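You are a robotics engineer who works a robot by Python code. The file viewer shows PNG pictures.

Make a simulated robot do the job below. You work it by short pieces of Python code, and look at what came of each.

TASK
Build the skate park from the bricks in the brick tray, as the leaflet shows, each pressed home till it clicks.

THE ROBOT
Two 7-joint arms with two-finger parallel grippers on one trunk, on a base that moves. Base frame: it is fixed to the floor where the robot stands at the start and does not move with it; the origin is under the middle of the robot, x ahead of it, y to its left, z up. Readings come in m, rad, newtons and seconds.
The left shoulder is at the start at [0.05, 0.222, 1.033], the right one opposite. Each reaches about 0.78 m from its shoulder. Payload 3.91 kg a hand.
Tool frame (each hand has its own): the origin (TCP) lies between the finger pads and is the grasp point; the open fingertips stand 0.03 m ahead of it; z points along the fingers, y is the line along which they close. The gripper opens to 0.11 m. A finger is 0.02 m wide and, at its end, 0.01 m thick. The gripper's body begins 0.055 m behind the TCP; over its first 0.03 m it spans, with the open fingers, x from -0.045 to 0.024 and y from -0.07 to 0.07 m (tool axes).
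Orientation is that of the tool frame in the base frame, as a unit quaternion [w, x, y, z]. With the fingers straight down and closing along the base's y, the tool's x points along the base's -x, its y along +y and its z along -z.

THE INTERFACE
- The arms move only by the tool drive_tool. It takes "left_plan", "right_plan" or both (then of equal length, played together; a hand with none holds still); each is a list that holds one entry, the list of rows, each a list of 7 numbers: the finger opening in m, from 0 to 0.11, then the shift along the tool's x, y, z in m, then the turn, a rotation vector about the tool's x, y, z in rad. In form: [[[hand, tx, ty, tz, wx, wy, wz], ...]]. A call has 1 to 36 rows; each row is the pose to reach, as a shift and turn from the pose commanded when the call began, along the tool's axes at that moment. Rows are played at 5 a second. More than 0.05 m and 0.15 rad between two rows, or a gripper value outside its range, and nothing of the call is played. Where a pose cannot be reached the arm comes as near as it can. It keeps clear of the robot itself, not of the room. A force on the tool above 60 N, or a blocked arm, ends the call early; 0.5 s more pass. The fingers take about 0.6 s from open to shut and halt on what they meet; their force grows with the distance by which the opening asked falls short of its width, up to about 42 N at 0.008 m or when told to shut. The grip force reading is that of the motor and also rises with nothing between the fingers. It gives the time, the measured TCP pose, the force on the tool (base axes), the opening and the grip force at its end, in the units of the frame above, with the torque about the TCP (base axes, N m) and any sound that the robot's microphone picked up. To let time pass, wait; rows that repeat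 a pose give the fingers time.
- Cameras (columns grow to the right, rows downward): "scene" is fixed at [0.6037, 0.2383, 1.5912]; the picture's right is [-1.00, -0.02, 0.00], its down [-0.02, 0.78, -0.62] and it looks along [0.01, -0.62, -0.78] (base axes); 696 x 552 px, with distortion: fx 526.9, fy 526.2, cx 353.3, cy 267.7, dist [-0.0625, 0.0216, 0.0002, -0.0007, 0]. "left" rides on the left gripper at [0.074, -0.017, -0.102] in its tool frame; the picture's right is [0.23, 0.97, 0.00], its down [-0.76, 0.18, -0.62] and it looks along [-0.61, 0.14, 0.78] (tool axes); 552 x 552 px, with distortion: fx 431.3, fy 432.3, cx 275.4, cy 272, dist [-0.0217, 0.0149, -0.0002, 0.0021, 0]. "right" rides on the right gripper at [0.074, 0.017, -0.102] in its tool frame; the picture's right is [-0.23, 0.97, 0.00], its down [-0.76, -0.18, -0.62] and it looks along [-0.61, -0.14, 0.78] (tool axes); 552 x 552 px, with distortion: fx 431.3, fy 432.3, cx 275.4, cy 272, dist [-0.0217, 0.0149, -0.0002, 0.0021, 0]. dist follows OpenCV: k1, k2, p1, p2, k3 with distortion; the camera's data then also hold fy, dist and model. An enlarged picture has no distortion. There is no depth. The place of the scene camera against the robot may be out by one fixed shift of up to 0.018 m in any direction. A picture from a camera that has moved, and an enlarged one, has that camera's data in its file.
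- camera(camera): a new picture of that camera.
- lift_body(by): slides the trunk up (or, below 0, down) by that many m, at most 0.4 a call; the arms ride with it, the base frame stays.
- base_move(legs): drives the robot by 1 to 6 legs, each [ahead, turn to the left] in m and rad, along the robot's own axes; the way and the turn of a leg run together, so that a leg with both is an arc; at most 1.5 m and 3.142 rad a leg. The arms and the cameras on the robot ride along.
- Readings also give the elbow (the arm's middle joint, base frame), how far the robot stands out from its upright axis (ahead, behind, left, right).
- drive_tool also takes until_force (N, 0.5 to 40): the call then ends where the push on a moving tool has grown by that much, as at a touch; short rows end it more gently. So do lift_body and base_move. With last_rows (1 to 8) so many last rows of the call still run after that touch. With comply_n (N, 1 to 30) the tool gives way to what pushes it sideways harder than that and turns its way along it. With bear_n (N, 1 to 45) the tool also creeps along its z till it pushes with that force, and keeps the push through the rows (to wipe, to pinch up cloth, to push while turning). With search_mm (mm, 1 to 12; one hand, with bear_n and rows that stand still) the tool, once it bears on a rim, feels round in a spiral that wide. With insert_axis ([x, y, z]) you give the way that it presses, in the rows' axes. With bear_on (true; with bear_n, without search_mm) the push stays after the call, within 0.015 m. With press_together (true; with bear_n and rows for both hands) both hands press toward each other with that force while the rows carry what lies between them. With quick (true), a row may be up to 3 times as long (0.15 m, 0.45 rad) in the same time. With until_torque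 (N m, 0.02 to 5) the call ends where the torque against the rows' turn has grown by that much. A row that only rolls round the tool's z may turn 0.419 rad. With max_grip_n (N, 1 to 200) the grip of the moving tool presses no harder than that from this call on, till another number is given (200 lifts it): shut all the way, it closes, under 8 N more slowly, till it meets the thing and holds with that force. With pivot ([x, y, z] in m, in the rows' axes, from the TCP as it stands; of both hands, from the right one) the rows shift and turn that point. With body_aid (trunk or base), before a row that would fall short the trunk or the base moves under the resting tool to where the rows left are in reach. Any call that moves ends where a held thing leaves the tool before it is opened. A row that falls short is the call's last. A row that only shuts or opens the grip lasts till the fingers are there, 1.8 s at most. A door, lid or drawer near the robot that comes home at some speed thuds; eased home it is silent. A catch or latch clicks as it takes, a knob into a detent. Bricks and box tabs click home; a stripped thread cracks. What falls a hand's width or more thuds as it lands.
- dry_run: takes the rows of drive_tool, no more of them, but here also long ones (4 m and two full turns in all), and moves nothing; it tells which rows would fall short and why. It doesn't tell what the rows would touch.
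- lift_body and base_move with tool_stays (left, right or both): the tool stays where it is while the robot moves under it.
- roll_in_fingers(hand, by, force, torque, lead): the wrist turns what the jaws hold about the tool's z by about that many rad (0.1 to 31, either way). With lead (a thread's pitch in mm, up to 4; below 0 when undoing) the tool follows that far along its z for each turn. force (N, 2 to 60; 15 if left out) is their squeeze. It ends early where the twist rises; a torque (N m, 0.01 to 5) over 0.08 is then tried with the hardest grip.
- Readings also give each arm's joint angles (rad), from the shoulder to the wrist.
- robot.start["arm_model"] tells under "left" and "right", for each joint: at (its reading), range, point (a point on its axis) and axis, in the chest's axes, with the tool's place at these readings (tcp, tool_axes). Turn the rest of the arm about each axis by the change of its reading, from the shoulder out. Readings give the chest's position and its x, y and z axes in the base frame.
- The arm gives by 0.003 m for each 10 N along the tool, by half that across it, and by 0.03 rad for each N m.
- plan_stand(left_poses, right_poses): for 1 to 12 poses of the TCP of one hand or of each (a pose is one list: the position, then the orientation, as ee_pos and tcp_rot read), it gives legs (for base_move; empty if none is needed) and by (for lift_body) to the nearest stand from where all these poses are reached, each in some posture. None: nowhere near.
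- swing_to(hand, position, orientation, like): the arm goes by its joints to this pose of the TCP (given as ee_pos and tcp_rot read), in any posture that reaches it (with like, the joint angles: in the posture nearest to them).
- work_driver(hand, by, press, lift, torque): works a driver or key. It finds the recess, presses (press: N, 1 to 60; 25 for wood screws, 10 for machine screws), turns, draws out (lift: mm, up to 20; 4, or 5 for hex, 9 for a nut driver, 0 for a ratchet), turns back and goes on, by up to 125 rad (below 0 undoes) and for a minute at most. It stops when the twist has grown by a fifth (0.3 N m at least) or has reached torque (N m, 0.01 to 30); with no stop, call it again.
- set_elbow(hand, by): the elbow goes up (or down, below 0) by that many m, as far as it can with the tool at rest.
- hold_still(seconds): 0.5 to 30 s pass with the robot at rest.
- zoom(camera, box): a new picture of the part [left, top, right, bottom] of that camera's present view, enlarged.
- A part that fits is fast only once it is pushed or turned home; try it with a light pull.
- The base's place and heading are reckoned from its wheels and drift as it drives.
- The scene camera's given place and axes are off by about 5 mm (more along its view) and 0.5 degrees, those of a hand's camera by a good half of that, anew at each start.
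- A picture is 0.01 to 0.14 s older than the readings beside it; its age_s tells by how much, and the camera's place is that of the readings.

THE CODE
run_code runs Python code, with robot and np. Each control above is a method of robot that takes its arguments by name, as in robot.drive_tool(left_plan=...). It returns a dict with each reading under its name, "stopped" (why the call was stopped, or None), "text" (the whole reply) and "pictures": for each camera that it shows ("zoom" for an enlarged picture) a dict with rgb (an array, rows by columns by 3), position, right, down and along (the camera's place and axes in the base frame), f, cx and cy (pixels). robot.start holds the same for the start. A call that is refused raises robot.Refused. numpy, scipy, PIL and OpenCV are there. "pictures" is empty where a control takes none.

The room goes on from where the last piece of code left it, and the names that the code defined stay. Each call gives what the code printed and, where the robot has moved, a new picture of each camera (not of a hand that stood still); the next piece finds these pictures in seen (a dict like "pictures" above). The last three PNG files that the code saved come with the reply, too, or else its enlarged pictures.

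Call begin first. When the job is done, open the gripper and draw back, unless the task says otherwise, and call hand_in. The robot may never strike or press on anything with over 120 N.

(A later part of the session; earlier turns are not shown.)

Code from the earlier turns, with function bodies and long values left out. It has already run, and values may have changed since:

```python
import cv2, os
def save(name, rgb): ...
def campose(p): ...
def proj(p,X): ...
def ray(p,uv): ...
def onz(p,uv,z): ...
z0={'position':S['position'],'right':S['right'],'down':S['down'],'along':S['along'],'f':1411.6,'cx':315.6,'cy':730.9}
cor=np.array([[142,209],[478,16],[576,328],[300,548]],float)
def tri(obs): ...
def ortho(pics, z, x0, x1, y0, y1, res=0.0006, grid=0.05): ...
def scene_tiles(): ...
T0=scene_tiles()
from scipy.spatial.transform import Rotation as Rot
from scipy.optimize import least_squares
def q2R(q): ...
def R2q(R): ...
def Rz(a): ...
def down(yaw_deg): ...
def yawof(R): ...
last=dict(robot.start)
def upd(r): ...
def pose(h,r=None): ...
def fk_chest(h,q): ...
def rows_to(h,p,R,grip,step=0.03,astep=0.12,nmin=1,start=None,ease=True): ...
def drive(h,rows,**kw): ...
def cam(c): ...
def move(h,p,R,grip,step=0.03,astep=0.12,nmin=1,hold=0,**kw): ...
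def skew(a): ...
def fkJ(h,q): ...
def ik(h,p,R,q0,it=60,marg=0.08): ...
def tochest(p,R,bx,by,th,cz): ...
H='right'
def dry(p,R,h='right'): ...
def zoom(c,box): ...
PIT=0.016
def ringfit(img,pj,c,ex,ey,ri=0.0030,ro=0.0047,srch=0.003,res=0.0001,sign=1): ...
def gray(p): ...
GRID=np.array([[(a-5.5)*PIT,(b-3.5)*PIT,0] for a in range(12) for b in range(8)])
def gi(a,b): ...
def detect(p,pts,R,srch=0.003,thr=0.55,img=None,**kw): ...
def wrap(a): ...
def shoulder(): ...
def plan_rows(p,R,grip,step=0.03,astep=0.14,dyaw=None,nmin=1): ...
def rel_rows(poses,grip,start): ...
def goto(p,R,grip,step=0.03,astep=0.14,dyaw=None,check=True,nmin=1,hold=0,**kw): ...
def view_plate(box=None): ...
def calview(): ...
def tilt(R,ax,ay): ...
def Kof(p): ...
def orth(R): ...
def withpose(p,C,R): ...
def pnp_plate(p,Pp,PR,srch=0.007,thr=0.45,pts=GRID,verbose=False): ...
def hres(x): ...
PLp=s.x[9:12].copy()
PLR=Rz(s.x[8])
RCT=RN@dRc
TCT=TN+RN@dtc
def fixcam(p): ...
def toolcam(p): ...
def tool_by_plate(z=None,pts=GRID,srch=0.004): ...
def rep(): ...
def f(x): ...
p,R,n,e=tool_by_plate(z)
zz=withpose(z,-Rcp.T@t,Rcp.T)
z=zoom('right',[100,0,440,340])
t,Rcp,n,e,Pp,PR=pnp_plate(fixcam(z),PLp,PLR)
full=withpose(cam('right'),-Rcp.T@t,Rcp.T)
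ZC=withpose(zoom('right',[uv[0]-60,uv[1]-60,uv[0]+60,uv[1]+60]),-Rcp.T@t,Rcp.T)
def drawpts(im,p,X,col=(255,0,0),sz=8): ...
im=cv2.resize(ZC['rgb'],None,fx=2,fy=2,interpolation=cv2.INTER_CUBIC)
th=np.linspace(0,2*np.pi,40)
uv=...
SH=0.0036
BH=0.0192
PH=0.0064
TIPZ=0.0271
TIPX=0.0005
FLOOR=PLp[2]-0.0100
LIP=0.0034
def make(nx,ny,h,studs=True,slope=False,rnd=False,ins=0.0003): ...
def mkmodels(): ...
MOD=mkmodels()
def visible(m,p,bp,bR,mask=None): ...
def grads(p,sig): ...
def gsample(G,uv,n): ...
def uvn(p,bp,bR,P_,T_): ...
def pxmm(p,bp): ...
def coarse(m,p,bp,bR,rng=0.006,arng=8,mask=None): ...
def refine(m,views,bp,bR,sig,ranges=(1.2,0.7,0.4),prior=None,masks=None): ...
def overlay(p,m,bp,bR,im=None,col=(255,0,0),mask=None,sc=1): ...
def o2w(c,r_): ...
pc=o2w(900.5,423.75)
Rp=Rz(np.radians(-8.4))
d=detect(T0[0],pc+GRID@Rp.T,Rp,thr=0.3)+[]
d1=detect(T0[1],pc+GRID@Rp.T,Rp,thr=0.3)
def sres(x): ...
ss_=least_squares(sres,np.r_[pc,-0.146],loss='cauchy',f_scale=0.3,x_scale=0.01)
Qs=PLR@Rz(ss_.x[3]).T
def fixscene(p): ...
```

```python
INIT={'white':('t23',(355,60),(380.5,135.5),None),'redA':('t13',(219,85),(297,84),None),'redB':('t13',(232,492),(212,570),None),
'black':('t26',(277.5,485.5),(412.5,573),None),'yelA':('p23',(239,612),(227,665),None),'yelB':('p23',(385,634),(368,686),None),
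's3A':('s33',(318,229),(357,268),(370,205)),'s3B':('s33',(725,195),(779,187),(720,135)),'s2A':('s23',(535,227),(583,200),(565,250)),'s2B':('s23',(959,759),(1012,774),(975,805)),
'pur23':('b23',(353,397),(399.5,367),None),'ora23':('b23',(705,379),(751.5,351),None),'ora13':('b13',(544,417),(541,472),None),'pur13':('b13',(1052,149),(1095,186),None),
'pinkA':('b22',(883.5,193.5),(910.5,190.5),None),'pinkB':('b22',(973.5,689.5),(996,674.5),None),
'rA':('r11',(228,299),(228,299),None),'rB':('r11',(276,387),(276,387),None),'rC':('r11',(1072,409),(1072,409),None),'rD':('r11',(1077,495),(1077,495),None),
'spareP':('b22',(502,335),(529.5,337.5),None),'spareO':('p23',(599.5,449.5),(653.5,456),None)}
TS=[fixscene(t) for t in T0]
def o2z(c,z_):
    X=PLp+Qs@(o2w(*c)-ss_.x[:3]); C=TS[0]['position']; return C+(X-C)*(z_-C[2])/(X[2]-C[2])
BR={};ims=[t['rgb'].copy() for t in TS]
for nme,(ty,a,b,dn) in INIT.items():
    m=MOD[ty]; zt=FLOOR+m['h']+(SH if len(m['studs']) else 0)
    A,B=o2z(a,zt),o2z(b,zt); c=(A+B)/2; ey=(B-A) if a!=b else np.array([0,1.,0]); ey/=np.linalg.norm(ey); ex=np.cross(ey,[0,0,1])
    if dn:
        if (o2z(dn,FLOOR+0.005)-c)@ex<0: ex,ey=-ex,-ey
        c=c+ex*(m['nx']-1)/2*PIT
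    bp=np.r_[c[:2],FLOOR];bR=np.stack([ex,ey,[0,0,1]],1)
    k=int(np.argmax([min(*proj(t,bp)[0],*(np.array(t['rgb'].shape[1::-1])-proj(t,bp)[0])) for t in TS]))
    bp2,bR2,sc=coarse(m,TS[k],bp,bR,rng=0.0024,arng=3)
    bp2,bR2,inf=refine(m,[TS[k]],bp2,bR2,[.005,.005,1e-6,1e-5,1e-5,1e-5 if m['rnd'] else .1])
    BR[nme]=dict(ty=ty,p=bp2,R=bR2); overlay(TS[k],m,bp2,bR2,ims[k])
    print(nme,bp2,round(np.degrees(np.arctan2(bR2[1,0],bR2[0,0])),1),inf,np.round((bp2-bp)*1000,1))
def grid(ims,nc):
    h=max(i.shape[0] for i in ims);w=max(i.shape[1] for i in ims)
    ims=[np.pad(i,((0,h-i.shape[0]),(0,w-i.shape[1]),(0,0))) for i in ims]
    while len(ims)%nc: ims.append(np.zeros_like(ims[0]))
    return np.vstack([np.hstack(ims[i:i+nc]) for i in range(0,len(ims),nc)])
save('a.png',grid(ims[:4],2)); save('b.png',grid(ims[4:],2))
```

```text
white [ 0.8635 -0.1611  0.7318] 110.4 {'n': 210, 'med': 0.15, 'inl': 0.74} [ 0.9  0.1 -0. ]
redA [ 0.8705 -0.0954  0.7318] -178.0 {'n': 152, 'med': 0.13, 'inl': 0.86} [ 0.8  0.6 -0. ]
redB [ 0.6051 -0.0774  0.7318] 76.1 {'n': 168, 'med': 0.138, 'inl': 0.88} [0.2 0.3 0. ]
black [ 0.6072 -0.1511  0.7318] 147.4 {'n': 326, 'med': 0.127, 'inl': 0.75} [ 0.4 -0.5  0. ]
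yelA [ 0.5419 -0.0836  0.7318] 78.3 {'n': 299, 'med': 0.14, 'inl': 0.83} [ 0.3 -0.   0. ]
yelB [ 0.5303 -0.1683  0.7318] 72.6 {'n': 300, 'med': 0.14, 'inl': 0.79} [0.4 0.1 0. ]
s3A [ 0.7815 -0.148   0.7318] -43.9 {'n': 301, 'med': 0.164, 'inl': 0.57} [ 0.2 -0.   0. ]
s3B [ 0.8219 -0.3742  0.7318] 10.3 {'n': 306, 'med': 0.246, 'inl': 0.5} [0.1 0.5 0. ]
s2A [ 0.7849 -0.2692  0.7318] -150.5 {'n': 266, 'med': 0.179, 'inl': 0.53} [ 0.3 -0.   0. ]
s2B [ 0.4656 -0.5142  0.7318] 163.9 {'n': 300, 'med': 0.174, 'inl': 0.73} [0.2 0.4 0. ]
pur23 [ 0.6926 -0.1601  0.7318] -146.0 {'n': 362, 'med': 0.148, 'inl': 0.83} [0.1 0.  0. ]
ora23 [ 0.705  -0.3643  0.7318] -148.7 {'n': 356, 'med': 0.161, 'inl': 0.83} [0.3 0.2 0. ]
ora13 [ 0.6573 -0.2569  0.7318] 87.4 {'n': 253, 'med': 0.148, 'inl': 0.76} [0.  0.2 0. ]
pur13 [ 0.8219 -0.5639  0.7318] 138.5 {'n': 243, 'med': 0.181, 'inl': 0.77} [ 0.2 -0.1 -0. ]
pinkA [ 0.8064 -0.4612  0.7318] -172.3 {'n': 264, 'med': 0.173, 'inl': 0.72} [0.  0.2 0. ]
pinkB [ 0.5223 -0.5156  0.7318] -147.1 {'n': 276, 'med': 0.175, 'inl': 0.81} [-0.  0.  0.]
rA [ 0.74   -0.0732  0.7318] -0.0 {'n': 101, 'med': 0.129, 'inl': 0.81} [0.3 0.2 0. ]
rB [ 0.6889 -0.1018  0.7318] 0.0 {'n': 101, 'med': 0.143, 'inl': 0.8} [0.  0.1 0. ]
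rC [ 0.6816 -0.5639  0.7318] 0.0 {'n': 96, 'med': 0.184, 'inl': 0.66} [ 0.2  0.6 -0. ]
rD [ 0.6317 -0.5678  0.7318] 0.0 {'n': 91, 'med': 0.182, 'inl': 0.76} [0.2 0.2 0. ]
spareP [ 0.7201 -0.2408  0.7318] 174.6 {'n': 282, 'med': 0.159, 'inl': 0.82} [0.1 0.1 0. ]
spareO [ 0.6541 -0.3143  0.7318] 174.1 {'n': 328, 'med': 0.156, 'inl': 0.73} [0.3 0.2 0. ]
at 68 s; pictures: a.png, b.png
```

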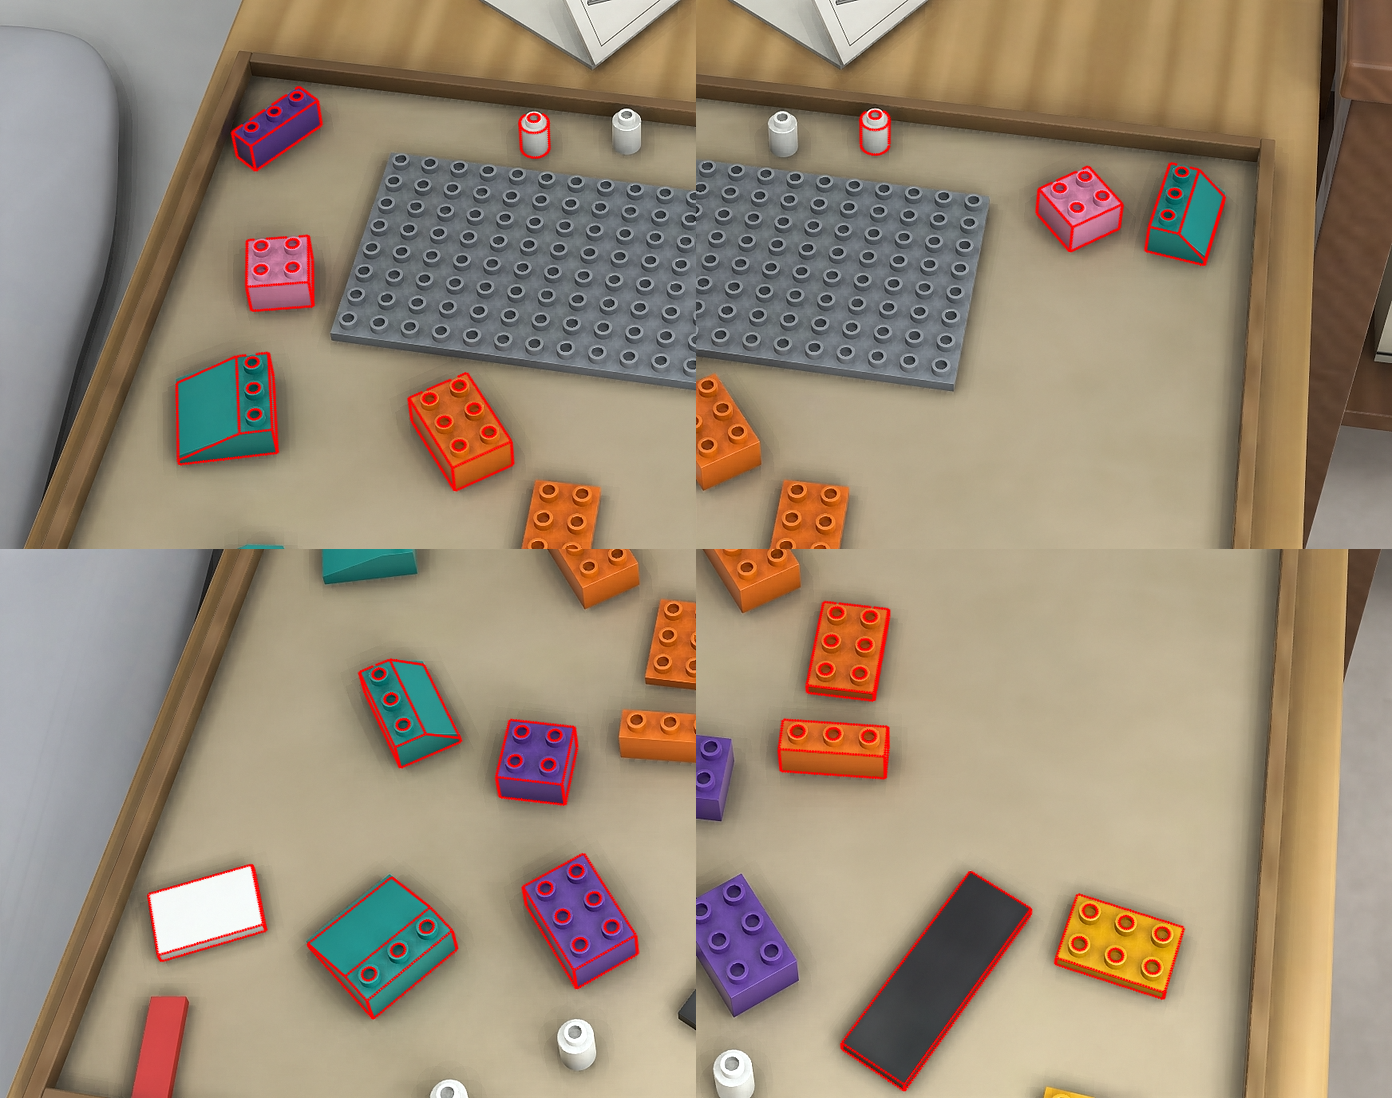

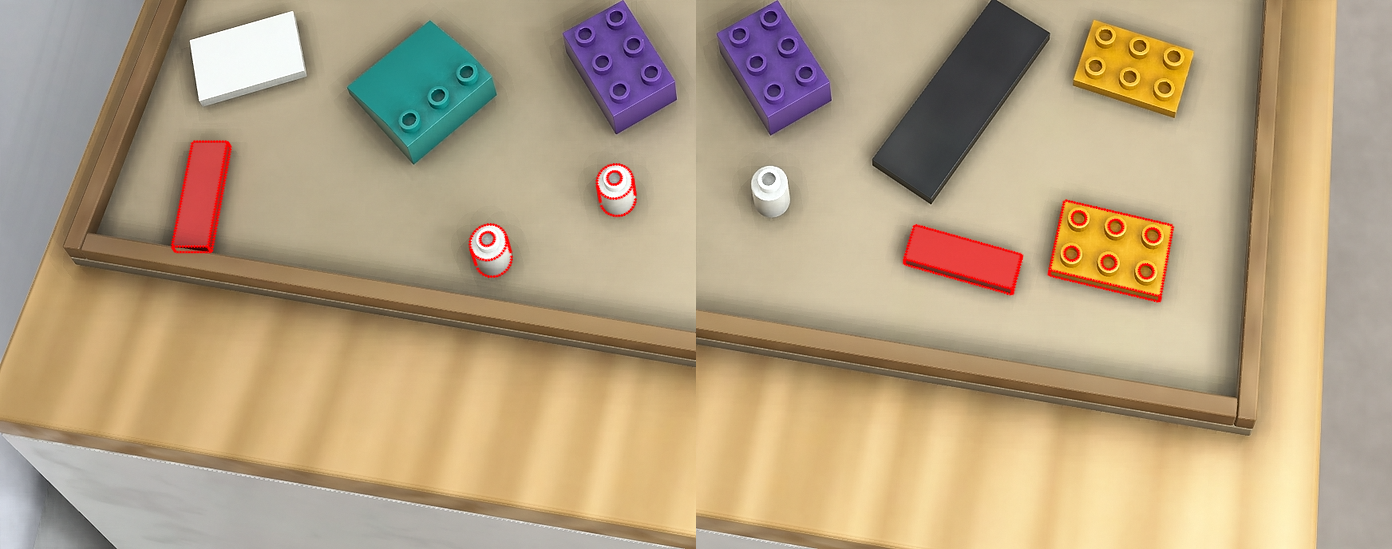

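```python
b0=onz(TS[0],[(420,92)],FLOOR)[0]
zt=least_squares(lambda x:proj(TS[0],[x[1],b0[1]-0.137*(x[1]-b0[0]),x[0]])[0]-[420,77],[0.75,b0[0]],x_scale=0.01).x; print('rim top',zt[0]-FLOOR)
RIMZ=zt[0]
RIM=np.array([onz(TS[k],[uv],RIMZ)[0] for k,uv in ((0,(251,62)),(1,(564,148)),(5,(542,396)),(4,(84,234)))]); print(RIM, np.linalg.norm(RIM-np.roll(RIM,1,0),axis=1))
# leaflet pose: A4-like sheet, bottom edge on the table
zl=fixscene(dict(z0)); B1=onz(zl,[cor[3]],0.728)[0];B2=onz(zl,[cor[2]],0.728)[0]; e=(B2-B1)/np.linalg.norm(B2-B1)
def lr(x):
    n=np.cross([0,0,1],e); u=n*x[0]+np.array([0,0,x[1]]); return np.r_[proj(zl,B1+u)[0]-cor[0],proj(zl,B2+u)[0]-cor[1]],u
sl=least_squares(lambda x:lr(x)[0],[0.05,0.2]); print(B1,B2,B1+lr(sl.x)[1],B2+lr(sl.x)[1],lr(sl.x)[0])
def rect(c,R,hx,hy): return np.array([c[:2]+R[:2,:2]@[sx*hx,sy*hy] for sx,sy in((1,1),(1,-1),(-1,-1),(-1,1))])
def pdist(A,B):
    def dens(P_): return np.vstack([np.linspace(P_[i],P_[(i+1)%len(P_)],40) for i in range(len(P_))])
    Bc=(B*1000).astype(np.float32).reshape(-1,1,2)
    return np.array([-cv2.pointPolygonTest(Bc,(float(q[0]),float(q[1])),True) for q in dens(A)*1000])
def clear(nme,axis,gap=0.004,off=0.0,th=0.011):
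    b=BR[nme];m=MOD[b['ty']];R=b['R'] if axis=='y' else b['R']@Rz(np.pi/2); w=(m['ny'] if axis=='y' else m['nx'])*PIT; out=[]
    for sg in(-1,1):
        F=rect(b['p']+R@[off,sg*(w/2+gap+th/2),0],R,0.010,th/2)
        ds={k:pdist(F,rect(o['p'],o['R'],MOD[o['ty']]['nx']*PIT/2,MOD[o['ty']]['ny']*PIT/2)).min() for k,o in BR.items() if k!=nme and not o.get('gone')}
        ds['plate']=pdist(F,rect(PLp,PLR,0.096,0.064)).min(); ds['rim']=(-pdist(F,RIM[:,:2])).min()
        k=min(ds,key=ds.get); out.append((k,round(ds[k],1)))
    return out
for n_ in BR: print(n_,'y',clear(n_,'y'),'x',clear(n_,'x'))
```

```text
rim top 0.01182338063721211
[[ 0.8428 -0.6121  0.7437]
 [ 0.4239 -0.5607  0.7437]
 [ 0.4922 -0.0218  0.7437]
 [ 0.9142 -0.0733  0.7437]] [0.5435 0.4221 0.5432 0.4251]
[ 0.6478 -0.6361  0.728 ] [ 0.3865 -0.9578  0.728 ] [ 0.7674 -0.7333  0.986 ] [ 0.5061 -1.0549  0.986 ] [ 3.0947 -0.8326 -2.8844  0.2921]
white y [('rim', np.float64(-0.4)), ('s3A', np.float64(18.3))] x [('redA', np.float64(8.9)), ('rim', np.float64(15.4))]
redA y [('rim', np.float64(-12.8)), ('white', np.float64(3.6))] x [('rim', np.float64(19.2)), ('rim', np.float64(13.8))]
redB y [('black', np.float64(12.4)), ('yelA', np.float64(-2.7))] x [('rim', np.float64(17.5)), ('black', np.float64(8.6))]
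black y [('redB', np.float64(6.2)), ('yelB', np.float64(18.3))] x [('yelB', np.float64(24.9)), ('pur23', np.float64(29.0))]
yelA y [('redB', np.float64(1.7)), ('rim', np.float64(17.4))] x [('rim', np.float64(23.6)), ('yelB', np.float64(36.5))]
yelB y [('black', np.float64(1.3)), ('rim', np.float64(16.0))] x [('black', np.float64(35.2)), ('black', np.float64(34.9))]
s3A y [('pur23', np.float64(28.0)), ('white', np.float64(33.4))] x [('white', np.float64(22.5)), ('rA', np.float64(34.7))]
s3B y [('pinkA', np.float64(28.9)), ('s2A', np.float64(45.4))] x [('rim', np.float64(11.8)), ('plate', np.float64(35.7))]
s2A y [('spareP', np.float64(20.7)), ('s3B', np.float64(45.8))] x [('spareP', np.float64(25.5)), ('spareP', np.float64(61.9))]
s2B y [('pinkB', np.float64(27.0)), ('rim', np.float64(11.2))] x [('rim', np.float64(3.4)), ('pinkB', np.float64(2.9))]
pur23 y [('rB', np.float64(12.5)), ('spareP', np.float64(25.3))] x [('black', np.float64(39.3)), ('s3A', np.float64(23.8))]
ora23 y [('spareO', np.float64(8.2)), ('plate', np.float64(14.5))] x [('plate', np.float64(23.7)), ('spareO', np.float64(49.7))]
ora13 y [('spareP', np.float64(6.2)), ('spareO', np.float64(26.0))] x [('spareP', np.float64(35.6)), ('spareO', np.float64(9.9))]
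pur13 y [('rim', np.float64(-3.0)), ('rim', np.float64(7.5))] x [('rim', np.float64(31.4)), ('rim', np.float64(2.4))]
pinkA y [('plate', np.float64(16.3)), ('plate', np.float64(29.9))] x [('plate', np.float64(1.7)), ('rim', np.float64(23.4))]
pinkB y [('s2B', np.float64(9.4)), ('plate', np.float64(23.8))] x [('s2B', np.float64(10.9)), ('plate', np.float64(17.8))]
rA y [('rim', np.float64(31.7)), ('rim', np.float64(-3.0))] x [('rim', np.float64(8.3)), ('rim', np.float64(12.6))]
rB y [('pur23', np.float64(6.4)), ('rim', np.float64(31.6))] x [('pur23', np.float64(21.2)), ('black', np.float64(20.7))]
rC y [('rim', np.float64(4.2)), ('plate', np.float64(-2.2))] x [('plate', np.float64(8.9)), ('plate', np.float64(13.7))]
rD y [('rim', np.float64(-5.7)), ('plate', np.float64(8.4))] x [('rim', np.float64(9.8)), ('rim', np.float64(5.6))]
spareP y [('pur23', np.float64(28.0)), ('ora13', np.float64(26.6))] x [('ora13', np.float64(7.0)), ('s2A', np.float64(9.5))]
spareO y [('ora13', np.float64(10.0)), ('ora23', np.float64(18.5))] x [('ora13', np.float64(38.0)), ('ora23', np.float64(18.5))]
at 68 s; pictures: none, as the robot has not moved
```

```python
def toolof(p):
    C,Rc=campose(p); Rt=Rc@RCT.T; return C-Rt@TCT,Rt
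def raybox(O,D,lo,hi):
    with np.errstate(divide='ignore',invalid='ignore'):
        t1=(lo-O)/D;t2=(hi-O)/D
    tn=np.nanmax(np.minimum(t1,t2),1);tf=np.nanmin(np.maximum(t1,t2),1)
    return (tf>np.maximum(tn,0))&(tn<1)
def occluder(p,g,extra=()):
    pt,Rt=toolof(p); C=np.array(p['position'])
    def f(X):
        O=(X-pt)@Rt; D=TCT-O; o=np.zeros(len(O),bool)
        for sg in(-1,1):
            for (z0_,z1_,th,x0_,x1_) in ((0.012,TIPZ+0.001,0.0115,-0.011,0.0122),(-0.06,0.017,0.019,-0.014,0.0145)):
                ys=sorted([sg*(g/2-0.0008),sg*(g/2+th)])
                o|=raybox(O,D,np.array([x0_,ys[0],z0_]),np.array([x1_,ys[1],z1_]))
        Y=(O-TCT)@RCT; u=431.3*Y[:,0]/Y[:,2]+275.4; v=432*Y[:,1]/Y[:,2]+272
        o|=v>385-u*0.16
        for m,bp,bR in extra:
            O2=(X-bp)@bR; D2=(C-X)@bR; hx,hy=m['nx']*PIT/2,m['ny']*PIT/2
            o|=raybox(O2,D2,np.array([-hx,-hy,0.0003]),np.array([hx,hy,m['h']+(SH-0.001 if len(m['studs']) else -0.0003)]))
        return o
    return f
_vis0=visible
def visible(m,p,bp,bR,mask=None):
    P_,T_,W=_vis0(m,p,bp,bR,None)
    if mask is not None and len(P_):
        ok=~mask(bp+P_@bR.T); return P_[ok],T_[ok],W[ok]
    return P_,T_,W
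FULL={k:v for k,v in seen['right'].items()}
def shot(X=None,pad=14,box=None):
    """zoom on points X (tool frame); returns a corrected picture"""
    if box is None:
        uv=proj(toolcam(FULL),X); lo=uv.min(0)-pad;hi=uv.max(0)+pad; s_=min(552,max((hi-lo).max(),92)); c=np.clip((lo+hi)/2,s_/2,552-s_/2)
        box=[c[0]-s_/2,c[1]-s_/2,c[0]+s_/2,c[1]+s_/2]
    if box[2]-box[0]>480: return fixcam(cam('right'))
    return fixcam(zoom('right',box))
def ang(R): return np.degrees(np.arctan2(R[1,0],R[0,0]))
def see(nme,rng=0.004,arng=4.5,zsig=0.0004):
    b=BR[nme];m=MOD[b['ty']];pt,Rt=pose(H)
    p=shot((b['p']+m['verts']@b['R'].T-pt)@Rt,pad=20 if rng>0.002 else 14)
    oc=occluder(p,last['right_grip_width'])
    bp,bR,sc=coarse(m,p,np.r_[b['p'][:2],FLOOR],b['R'],rng,arng,oc)
    bp,bR,inf=refine(m,[p],bp,bR,[.005,.005,zsig*2,1e-4,1e-4,1e-5 if m['rnd'] else .1],masks=[oc])
    print(f' see {nme}: d',np.round((bp-b['p'])*1000,1),'z',round((bp[2]-FLOOR)*1000,1),'yaw',round(ang(bR),2),inf)
    b['p']=bp;b['R']=Rz(np.radians(ang(bR))); LOG.append(overlay(p,m,bp,bR,mask=oc))
    return p
LOG=[]
def flush(nc=3,last_n=6):
    global LOG
    if LOG: save('log.png',grid(LOG[-last_n:],min(nc,len(LOG[-last_n:]))))
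    LOG=[]
def relmove(pt,Rt,p,R,grip,n=None,hold=1,step=0.012,**kw):
    d=Rt.T@(p-pt);w=Rot.from_matrix(Rt.T@R).as_rotvec()
    n=n or int(max(1,np.ceil(np.linalg.norm(d)/step),np.ceil(np.linalg.norm(w)/0.06)))
    s_=np.arange(1,n+1)/n
    rows=[[float(grip)]+[float(v) for v in d*t]+[float(v) for v in w*t] for t in s_]
    return drive(H,rows+[rows[-1]]*hold,**kw)
ZT_=0.865
def transit(p,R,grip,z=None):
    z=z or ZT_; p0,R0=pose(H)
    if p0[2]<z-0.004: goto([p0[0],p0[1],z],down(yawof(R0)),grip,dyaw=0)
    r=goto([p[0],p[1],max(z,p[2])],R,grip)
    if p[2]<z and not r['stopped']: r=goto(p,R,grip,hold=1,dyaw=wrap(yawof(R)-yawof(pose(H)[1])))
    return r
G={}
def grasp_pose(tip):
    b=BR[G['n']]; psi=ang(b['R'])+G['da'] if not MOD[b['ty']]['rnd'] else G['psi']
    R=down(psi); c=b['p']+b['R']@[G['off'][0],G['off'][1],0]
    return np.r_[c[:2],b['p'][2]+tip]-R@[TIPX,0,TIPZ],R
def hover(nme,axis,psi,tip,off=(0,0),gap=0.004):
    b=BR[nme];m=MOD[b['ty']]; da=0 if axis=='y' else 90
    if abs(wrap(ang(b['R'])+da-psi))>90: da+=180
    G.clear();G.update(n=nme,da=da,psi=psi,tip=tip,off=off,w=(m['ny'] if axis=='y' else m['nx'])*PIT-0.0004,gap=gap)
    p,R=grasp_pose(0.035); r=transit(p,R,min(0.11,G['w']+0.03))
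    print(' hover',r['right_ee_pos'],round(yawof(R),1),r['right_joint angles'],r['right_elbow'])
    G['pic']=see(nme,0.006,4.5)
hover('white','x',20,0.0025); flush()
```

```text
Traceback (most recent call last):
  File "code30", line 78, in <module>
    hover('white','x',20,0.0025); flush()
    ~~~~~^^^^^^^^^^^^^^^^^^^^^^^
  File "code30", line 75, in hover
    p,R=grasp_pose(0.035); r=transit(p,R,min(0.11,G['w']+0.03))
                             ~~~~~~~^^^^^^^^^^^^^^^^^^^^^^^^^^^
  File "code30", line 62, in transit
    if p0[2]<z-0.004: goto([p0[0],p0[1],z],down(yawof(R0)),grip,dyaw=0)
                      ~~~~^^^^^^^^^^^^^^^^^^^^^^^^^^^^^^^^^^^^^^^^^^^^^
  File "code19", line 39, in goto
    raise RuntimeError('dry: '+t)
RuntimeError: dry: right hand would fall short: row 1, 2, 3, 4 (row 1: joint 2 at its end (1 is at the shoulder); short by 0.005 m and 0.0 rad; another posture of the arm reaches the last pose; with body_aid the robot looks for a place from which the rows are in reach)
at 68 s; pictures: scene
```

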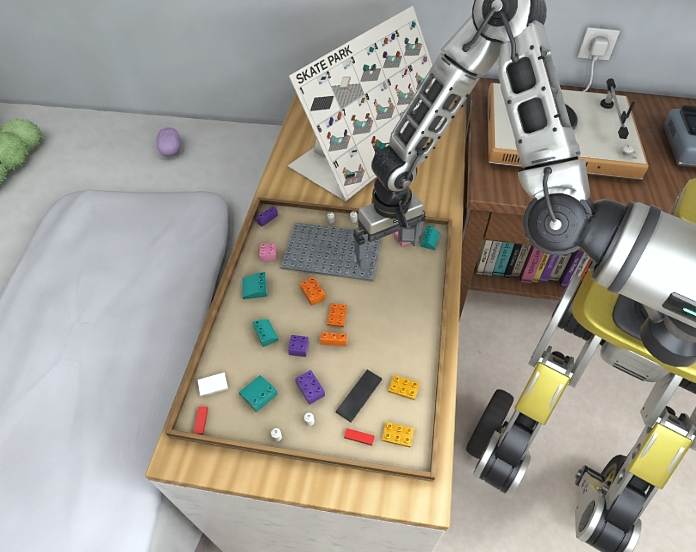

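```python
r=upd(robot.lift_body(by=0.07)); print(r['stopped'],r['right_ee_pos'],r['right_joint angles'],r['chest position'],r['robot x, y, heading'])
r=goto([0.64,-0.46,0.865],down(-60),0.11); print(r['right_joint angles'],r['right_elbow'])
t,Rcp,n,e,Pp,PR=pnp_plate(shot(box=[100,0,440,340]),PLp,PLR); print(n,e,Pp,np.degrees(Rot.from_matrix(PR).as_rotvec()))
hover('white','x',20,0.0025); flush()
```

```text
None [0.5602, -0.4377, 0.8698] [0.578, 2.562, -1.686, 2.281, -1.201, 0.553, -1.609] [0.1095, -0.2158, 1.1014] [0.1076, -0.2131, 1.025]
[0.674, 2.4, -1.632, 1.953, -1.058, 0.737, -1.772] [0.4421, -0.5127, 1.265]
76 0.02688652824329647 [ 0.6734 -0.475   0.7409] [ 0.0083 -0.0615 -7.8394]
 hover [0.8645, -0.1605, 0.794] 20.4 [0.953, 1.028, -0.78, 0.653, -1.944, 1.475, -2.946] [0.6096, -0.2929, 1.0205]
 see white: d [-0.6  1.4  0.1] z 0.1 yaw 110.29 {'n': 166, 'med': 0.042, 'inl': 1.0}
at 77 s; pictures: scene, right, left, log.png
```

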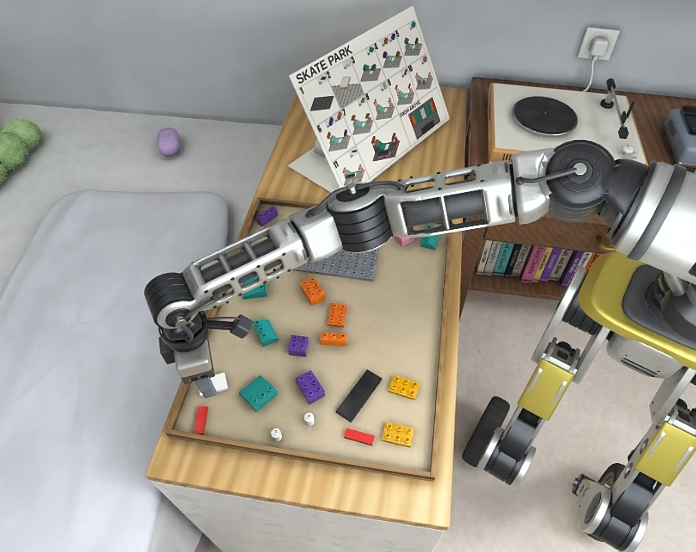

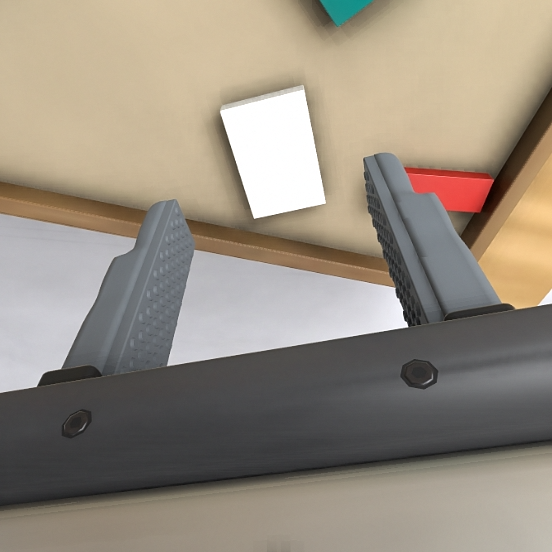

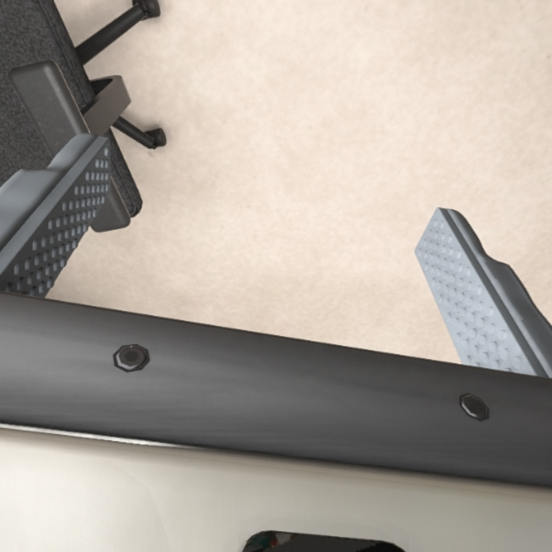

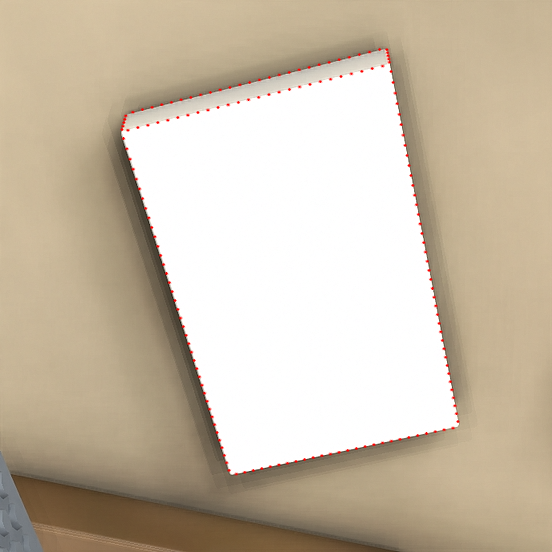

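```python
def gerr(tip):
    pt,Rt=toolof(G['pic']); p,R=grasp_pose(tip)
    return pt,Rt,p,R,Rt.T@(p-pt)*1000,np.degrees(Rot.from_matrix(Rt.T@R).as_rotvec())
def descend(ztol=0.7,xytol=1.2):
    nme=G['n'];m=MOD[BR[nme]['ty']];g=G['w']+2*G['gap']
    pt,Rt,p,R,e,w=gerr(max(m['h']+0.004,0.014)); relmove(pt,Rt,p,R,g,n=3,hold=1)
    G['pic']=see(nme,0.0018,1.5)
    for it in range(5):
        pt,Rt,p,R,e,w=gerr(G['tip']); print('  err',np.round(e,2),np.round(w,2))
        if it and abs(e[2])<ztol and np.abs(e[:2]).max()<xytol and np.abs(w).max()<0.6: break
        r=relmove(pt,Rt,p,R,g,step=0.004,hold=1,until_force=5)
        G['pic']=see(nme,0.0018,1.5)
        if r['stopped']: print(r['right_ft_force']); return False
    else:
        pt,Rt,p,R,e,w=gerr(G['tip']); print('  final err',np.round(e,2),np.round(w,2))
    return True
descend(0.5); flush(); print(last['right_ee_pos'],last['right_joint angles'],last['chest position'])
```

```text
see white: d [-1.7  0.3 -0.2] z -0.1 yaw 110.22 {'n': 166, 'med': 0.034, 'inl': 1.0}
  err [-0.23  2.24 10.96] [-0.31  0.14  0.13]
 see white: d [-0.3 -0.8  0.7] z 0.5 yaw 110.32 {'n': 166, 'med': 0.044, 'inl': 1.0}
  err [-1.17 -1.02 -0.47] [-0.37  0.13  0.16]
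[0.8604, -0.1592, 0.7612] [0.909, 0.986, -0.791, 0.602, -1.939, 1.398, -2.964] [0.109, -0.215, 1.1045]
at 79 s; pictures: scene, right, log.png
```

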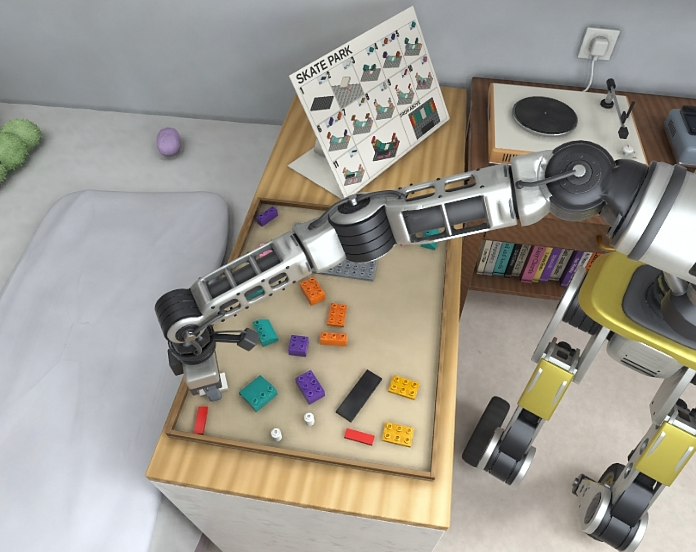

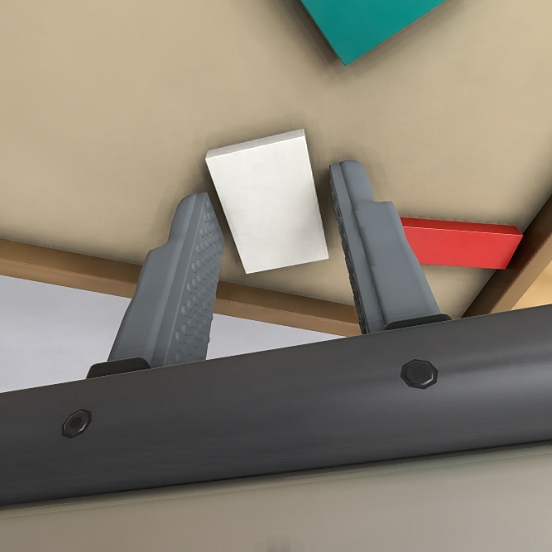

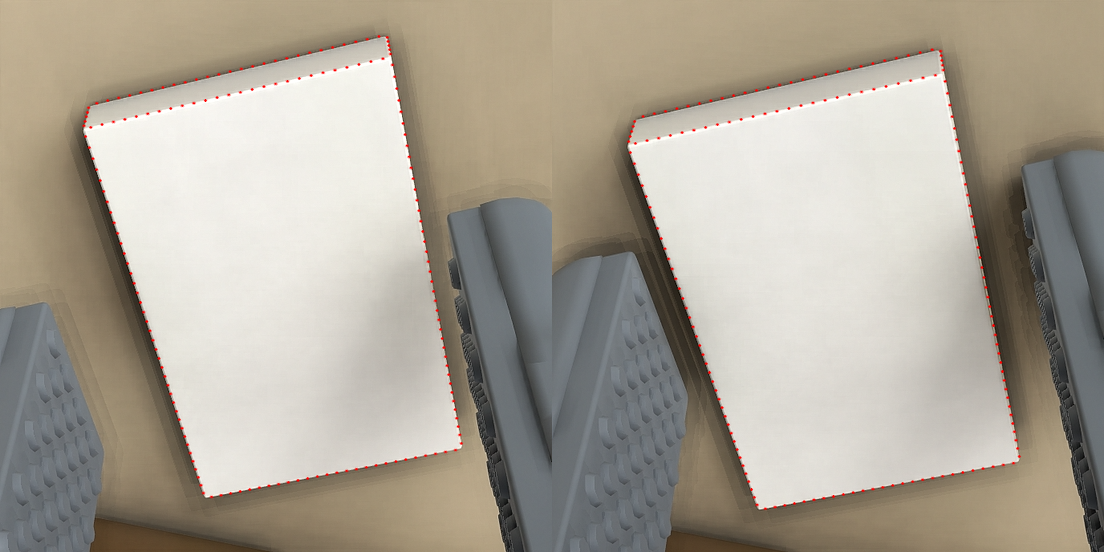

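```python
HB={}
def inhand(loose=1.0):
    m=MOD[BR[G['n']]['ty']]
    p=toolcam(shot(HB['p']+m['verts']@HB['R'].T,pad=14)); oc=occluder(p,last['right_grip_width'])
    bp,bR,sc=coarse(m,p,HB['p'],HB['R'],0.0018,1.5,oc)
    bp,bR,inf=refine(m,[p],bp,bR,np.array([.003,.002,.001,0.01,0.02,1e-5 if m['rnd'] else .03])*loose,masks=[oc],prior=(HB['p'],HB['R']))
    w=np.degrees(Rot.from_matrix(bR@HB['R0'].T).as_rotvec())
    print(' inhand',np.round(bp*1000,2),'moved',np.round((bp-HB['p'])*1000,2),'rot',np.round(w,2),inf,'grip',last['right_grip_width'],last['right_grasp_force'])
    HB['p'],HB['R']=bp,bR; LOG.append(overlay(p,m,bp,bR,mask=oc))
def grab(lift=0.03):
    b=BR[G['n']]; pt,Rt=toolof(G['pic']); G['g']=max(0.0,G['w']-0.010)
    hp=Rt.T@(b['p']-pt); hR=Rt.T@b['R']
    R0=down(0).T@Rz(np.radians(-G['da'])) if not MOD[b['ty']]['rnd'] else down(0).T
    hp[1]=-(R0@[G['off'][0],G['off'][1],0])[1]
    HB.clear();HB.update(p=hp,R=R0.copy(),R0=R0)
    r=drive(H,[[G['g'],0,0,0,0,0,0]]*5); print(' shut',r['right_grip_width'],r['right_grasp_force'],r['right_ft_force'])
    r=drive(H,[[G['g'],0,0,-lift*t,0,0,0] for t in (0.1,0.35,0.7,1,1)])
    b['gone']=True; inhand()
grab(); flush()
```

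```text
shut 0.0308 36.0 [0.2, 0.0, -0.2]
 inhand [ 0.08 -0.07 29.45] moved [ 0.69 -0.07  0.33] rot [-0.02  0.62  0.26] {'n': 112, 'med': 0.036, 'inl': 1.0} grip 0.0308 36.0
at 81 s; pictures: scene, right, log.png
```

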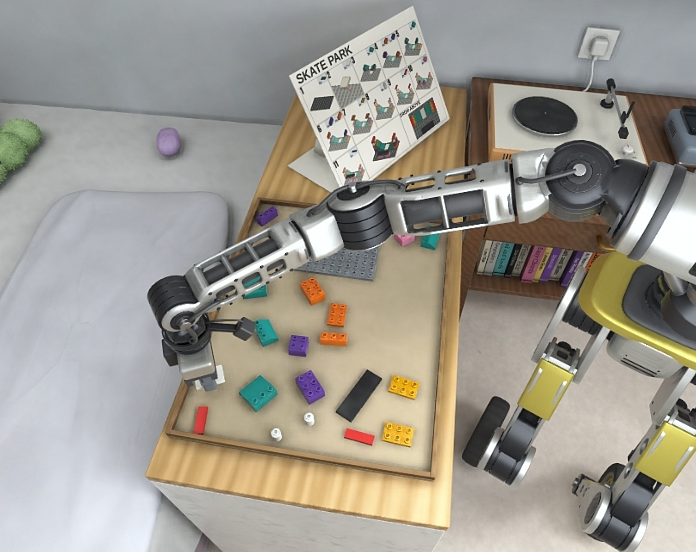

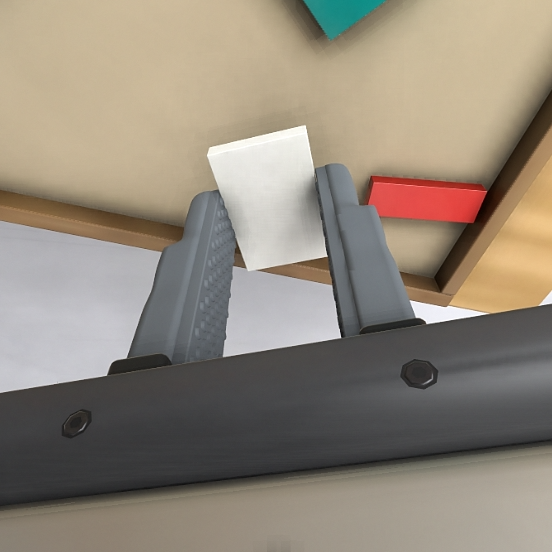

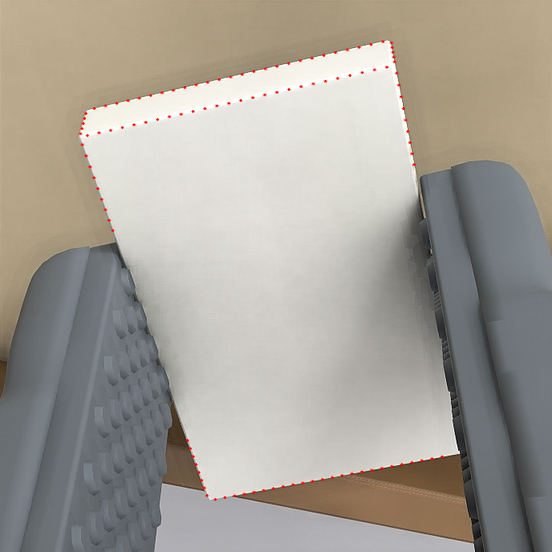

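```python
PLACED=[]   # (name,type,pos in plate frame,R in plate frame)
def stud_pts():
    pts=[GRID]+[bp+MOD[ty]['studs']@bR.T for n_,ty,bp,bR in PLACED]
    pts=np.vstack(pts); ok=np.ones(len(pts),bool)
    for n_,ty,bp,bR in PLACED:
        m=MOD[ty];q=(pts-bp)@bR
        ok&=~((np.abs(q[:,0])<m['nx']*PIT/2)&(np.abs(q[:,1])<m['ny']*PIT/2)&(q[:,2]<m['h']))
    return pts[ok]
def locate(p=None,held=True,srch=0.004,verbose=False):
    global PLp,PLR
    p=p or shot(box=[50,0,500,450]); pt,Rt=toolof(p)
    ex=[(MOD[ty],PLp+PLR@bp,PLR@bR) for n_,ty,bp,bR in PLACED]
    if held: ex.append((MOD[BR[G['n']]['ty']],pt+Rt@HB['p'],Rt@HB['R']))
    oc=occluder(p,last['right_grip_width'],ex); pts=stud_pts(); X=PLp+pts@PLR.T
    bad=np.zeros(len(pts),bool)
    for o in ([.004,0,0],[-.004,0,0],[0,.004,0],[0,-.004,0]): bad|=oc(X+o)
    pts=pts[~bad]; img=gray(p); img2=p['rgb'].max(2).astype(np.float32); img=0.5*(img+img2)
    x=np.r_[PLp,np.radians(ang(PLR)),0,0]
    mk=lambda x:(x[:3],Rot.from_rotvec([x[4],x[5],0]).as_matrix()@Rz(x[3]))
    for it,s_ in enumerate((srch,0.001)):
        Pp,PR=mk(x); d=detect(p,Pp+pts@PR.T,PR,srch=s_,thr=0.42,img=img,res=0.00015 if it==0 else 0.00012)
        if len(d)<4: raise RuntimeError('few studs %d'%len(d))
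        ids=np.array([k[0] for k in d]);uv=np.array([k[1] for k in d])
        if it==0: x[:3]+=np.median([k[3]-(Pp+PR@pts[k[0]]) for k in d],0)
        def f(x):
            Pp,PR=mk(x); return np.r_[(proj(p,Pp+pts[ids]@PR.T)-uv).ravel(),x[4:]/0.001*0.15]
        x=least_squares(f,x,loss='cauchy',f_scale=0.3,x_scale=[1e-3]*3+[1e-2]*3).x
    e=np.linalg.norm(f(x)[:-2].reshape(-1,2),axis=1); Pp,PR=mk(x)
    inf=f'studs {len(e)} med {np.median(e):.2f} dP {np.round((Pp-PLp)*1000,1)} yaw {np.degrees(x[3]):.2f} tilt {np.round(np.degrees(x[4:]),2)}'
    if verbose: print(' ',inf)
    if np.median(e)>0.6: raise RuntimeError('bad plate fit '+inf)
    PLp,PLR=Pp,Rz(x[3]); G['PR']=PR; G['pic']=p; G['inf']=inf
    return p
def target(X,Y,zl,psi,byaw=None):
    """brick bottom centre at plate (X,Y) mm, zl above plate top; psi: tool yaw relative to the plate"""
    Rb=Rz(np.radians(round(ang(down(psi)@HB['R0'])/90)*90))
    if byaw is not None: assert abs(wrap(ang(Rb)-byaw))<1,('wrong way round',ang(Rb))
    G['tp']=np.array([X/1000,Y/1000,zl-SH]);G['tR']=Rb; print(' target brick yaw on plate',ang(Rb))
def tool_target(up,off=(0,0),PR=None):
    PR=PLR if PR is None else PR
    bp=PLp+PR@(G['tp']+[off[0]/1000,off[1]/1000,up]); R=PR@G['tR']@HB['R'].T
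    return bp-R@HB['p'],R
def state(pr=True):
    pt,Rt=toolof(G['pic']);PR=G['PR']
    e=(PR.T@(pt+Rt@HB['p']-PLp)-G['tp'])*1000; w=np.degrees(Rot.from_matrix(PR.T@Rt@HB['R']@G['tR'].T).as_rotvec())
    if pr: print('  brick-target mm',np.round(e,2),'deg',np.round(w,2),G['inf'],'F',last['right_ft_force'])
    return e,w
def servo(up,off=(0,0),tol=0.4,ztol=0.8,atol=0.35,nmax=8,**kw):
    for it in range(nmax):
        pt,Rt=toolof(G['pic']); p,R=tool_target(up,off,G['PR'])
        r=relmove(pt,Rt,p,R,G['g'],step=0.004,hold=2,**kw)
        locate(); e,w=state()
        if r['stopped']: return False
        if np.abs(e[:2]-off).max()<tol and abs(e[2]-up*1000)<ztol and np.abs(w).max()<atol: return True
    return None
def carry(up=0.02,off=(0,0)):
    p,R=tool_target(up,off); r=transit(p,R,G['g']); print(' carry',r['right_joint angles'],r['right_elbow'])
    inhand(); locate(srch=0.006); state()
target(0,-24,0,-90); carry(); servo(SH+0.0025,until_force=4); flush()
```

```text
target brick yaw on plate 0.0
 carry [0.618, 2.115, -1.812, 1.662, -0.873, 0.559, -1.332] [0.5079, -0.497, 1.2157]
 inhand [ 0.18 -0.1  29.16] moved [ 0.1  -0.03 -0.29] rot [0.03 0.91 0.28] {'n': 112, 'med': 0.017, 'inl': 1.0} grip 0.0308 36.5
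  brick-target mm [ 1.38 -1.   18.12] deg [0.19 0.2  0.1 ] studs 31 med 0.04 dP [-1.8  0.1 -0. ] yaw -7.82 tilt [ 0.01 -0.03] F [0.7, 0.3, -0.4]
  brick-target mm [-0.63  0.31  6.41] deg [ 0.25 -0.28  0.09] studs 28 med 0.06 dP [ 1.5  0.8 -0.2] yaw -7.84 tilt [ 0.03 -0.08] F [1.3, -0.3, -0.5]
  brick-target mm [ 0.7  -0.46  5.57] deg [-0.34  0.09 -0.41] studs 28 med 0.05 dP [ 0.1 -0.   0.4] yaw -7.77 tilt [-0.07 -0.03] F [-1.0, 0.2, 0.3]
  brick-target mm [0.21 0.35 6.28] deg [0.17 0.2  0.11] studs 29 med 0.06 dP [ 0.3 -0.2 -1.2] yaw -7.83 tilt [-0.01 -0.01] F [-1.1, -0.5, 0.4]
at 91 s; pictures: scene, right, log.png
```

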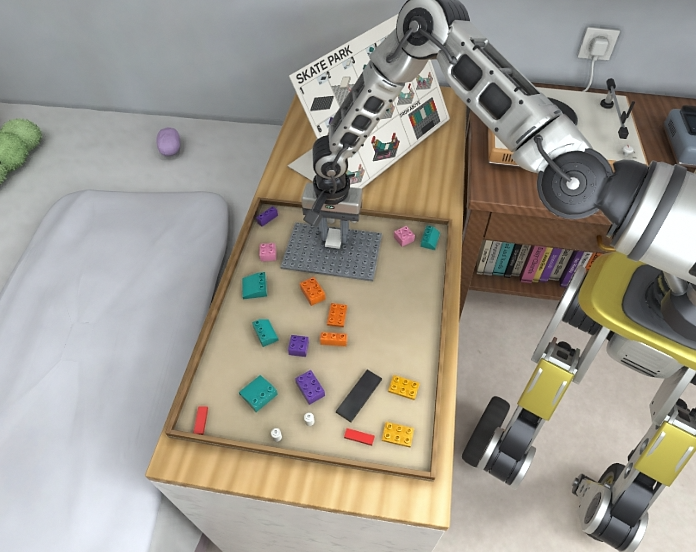

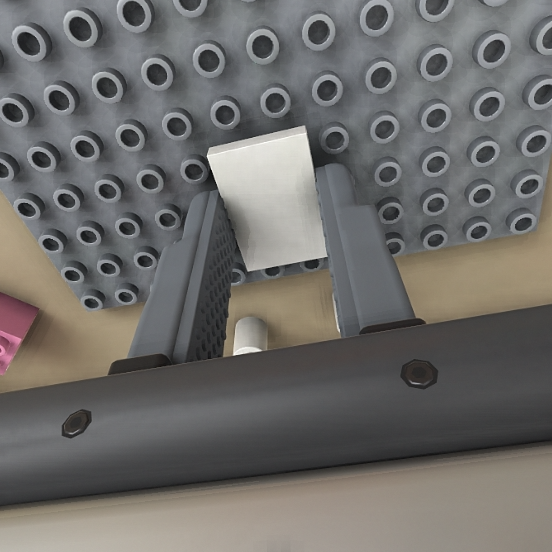

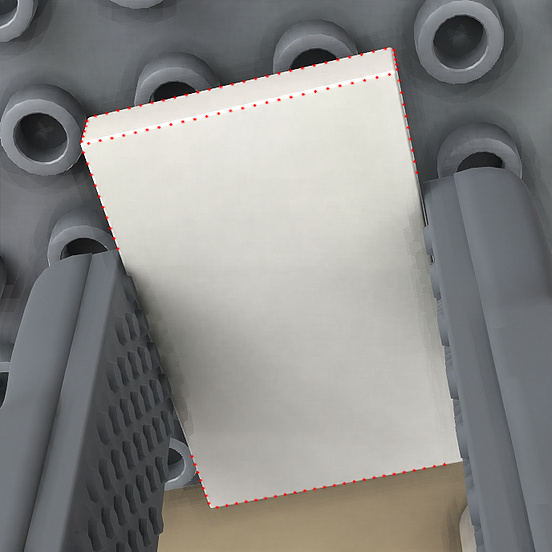

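```python
def extra(r):
    keys=('left_','right_','t:','trunk','robot x','stands','chest','left joints','right joints')
    return [l for l in r['text'].split('\n') if not l.startswith(keys)]
r=drive(H,[[G['g'],0,0,0.0007*i,0,0,0] for i in range(1,12)],until_force=4); print(extra(r),r['right_ft_force'],r['right_ft_torque'])
inhand(); locate(); state(); flush()
```

```text
STOPPED: stopped in row 9 (right hand): the force on the tool changed by as much as was asked; the commanded pose now lies on the row's line, as far along as the tool got
["stopped in row 9 (right hand): the force on the tool changed by as much as was asked; the commanded pose now lies on the row's line, as far along as the tool got"] [-1.1, 0.0, 1.0] [-0.02, -0.04, 0.02]
 inhand [ 0.18 -0.1  29.16] moved [ 0. -0.  0.] rot [0.03 0.91 0.28] {'n': 112, 'med': 0.04, 'inl': 0.79} grip 0.0308 36.4
  brick-target mm [0.16 0.13 3.36] deg [ 0.15  0.18 -0.09] studs 28 med 0.06 dP [-0.1 -0.8  0.5] yaw -7.69 tilt [-0.08 -0.01] F [-1.1, 0.0, 1.0]
at 93 s; pictures: scene, log.png
```

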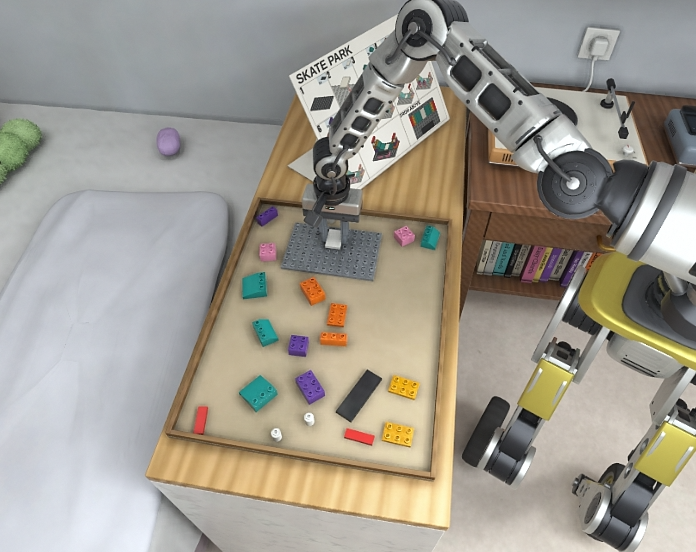

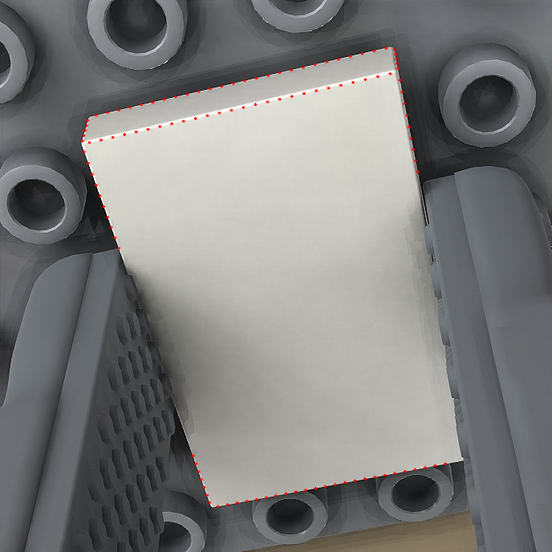

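```python
_ls=least_squares
def least_squares(f,x0,**kw):
    if kw.get('method')=='lm': kw={}; x0=np.array(x0)+1e-3
    return _ls(f,x0,**kw)
for i in range(5):
    r=drive(H,[[G['g'],0,0,0.001*k,0,0,0] for k in (0.75,1.5,1.5,1.5)]); print(extra(r),r['right_ft_torque'])
    locate(); e,w=state()
    if e[2]<1.5 or r['right_ft_force'][2]>22: break
inhand(); state(); flush()
```

```text
[] [0.06, 0.01, -0.01]
  brick-target mm [0.16 0.12 3.31] deg [ 0.26  0.16 -0.14] studs 28 med 0.06 dP [ 0.  -0.2  0. ] yaw -7.67 tilt [-0.07 -0.01] F [-1.5, 2.5, 6.2]
[] [0.09, 0.0, -0.03]
  brick-target mm [0.17 0.12 3.23] deg [ 0.2   0.14 -0.17] studs 28 med 0.06 dP [-0. -0.  0.] yaw -7.67 tilt [-0.07 -0.01] F [-0.8, 0.5, 6.9]
[] [0.06, 0.05, -0.04]
  brick-target mm [0.17 0.11 2.95] deg [ 0.18  0.1  -0.18] studs 25 med 0.05 dP [ 0.1  0.1 -0. ] yaw -7.67 tilt [-0.06 -0.01] F [-0.9, 0.0, 12.3]
[] [0.04, 0.05, 0.04]
  brick-target mm [0.18 0.11 2.8 ] deg [ 0.19  0.08 -0.19] studs 24 med 0.06 dP [ 0. -0. -0.] yaw -7.67 tilt [-0.08 -0.01] F [-1.6, 0.4, 13.8]
[] [0.01, 0.03, 0.01]
  brick-target mm [0.18 0.11 1.93] deg [ 0.17  0.06 -0.19] studs 24 med 0.05 dP [0.9 1.2 0.1] yaw -7.58 tilt [-0.05 -0.07] F [-1.3, 1.5, 14.3]
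 inhand [ 0.21 -0.11 29.25] moved [ 0.03 -0.01  0.08] rot [0.05 0.3  0.22] {'n': 112, 'med': 0.048, 'inl': 1.0} grip 0.0308 36.1
  brick-target mm [0.17 0.14 1.84] deg [-0.44  0.07 -0.13] studs 24 med 0.05 dP [0.9 1.2 0.1] yaw -7.58 tilt [-0.05 -0.07] F [-1.3, 1.5, 14.3]
at 98 s; pictures: scene, log.png
```

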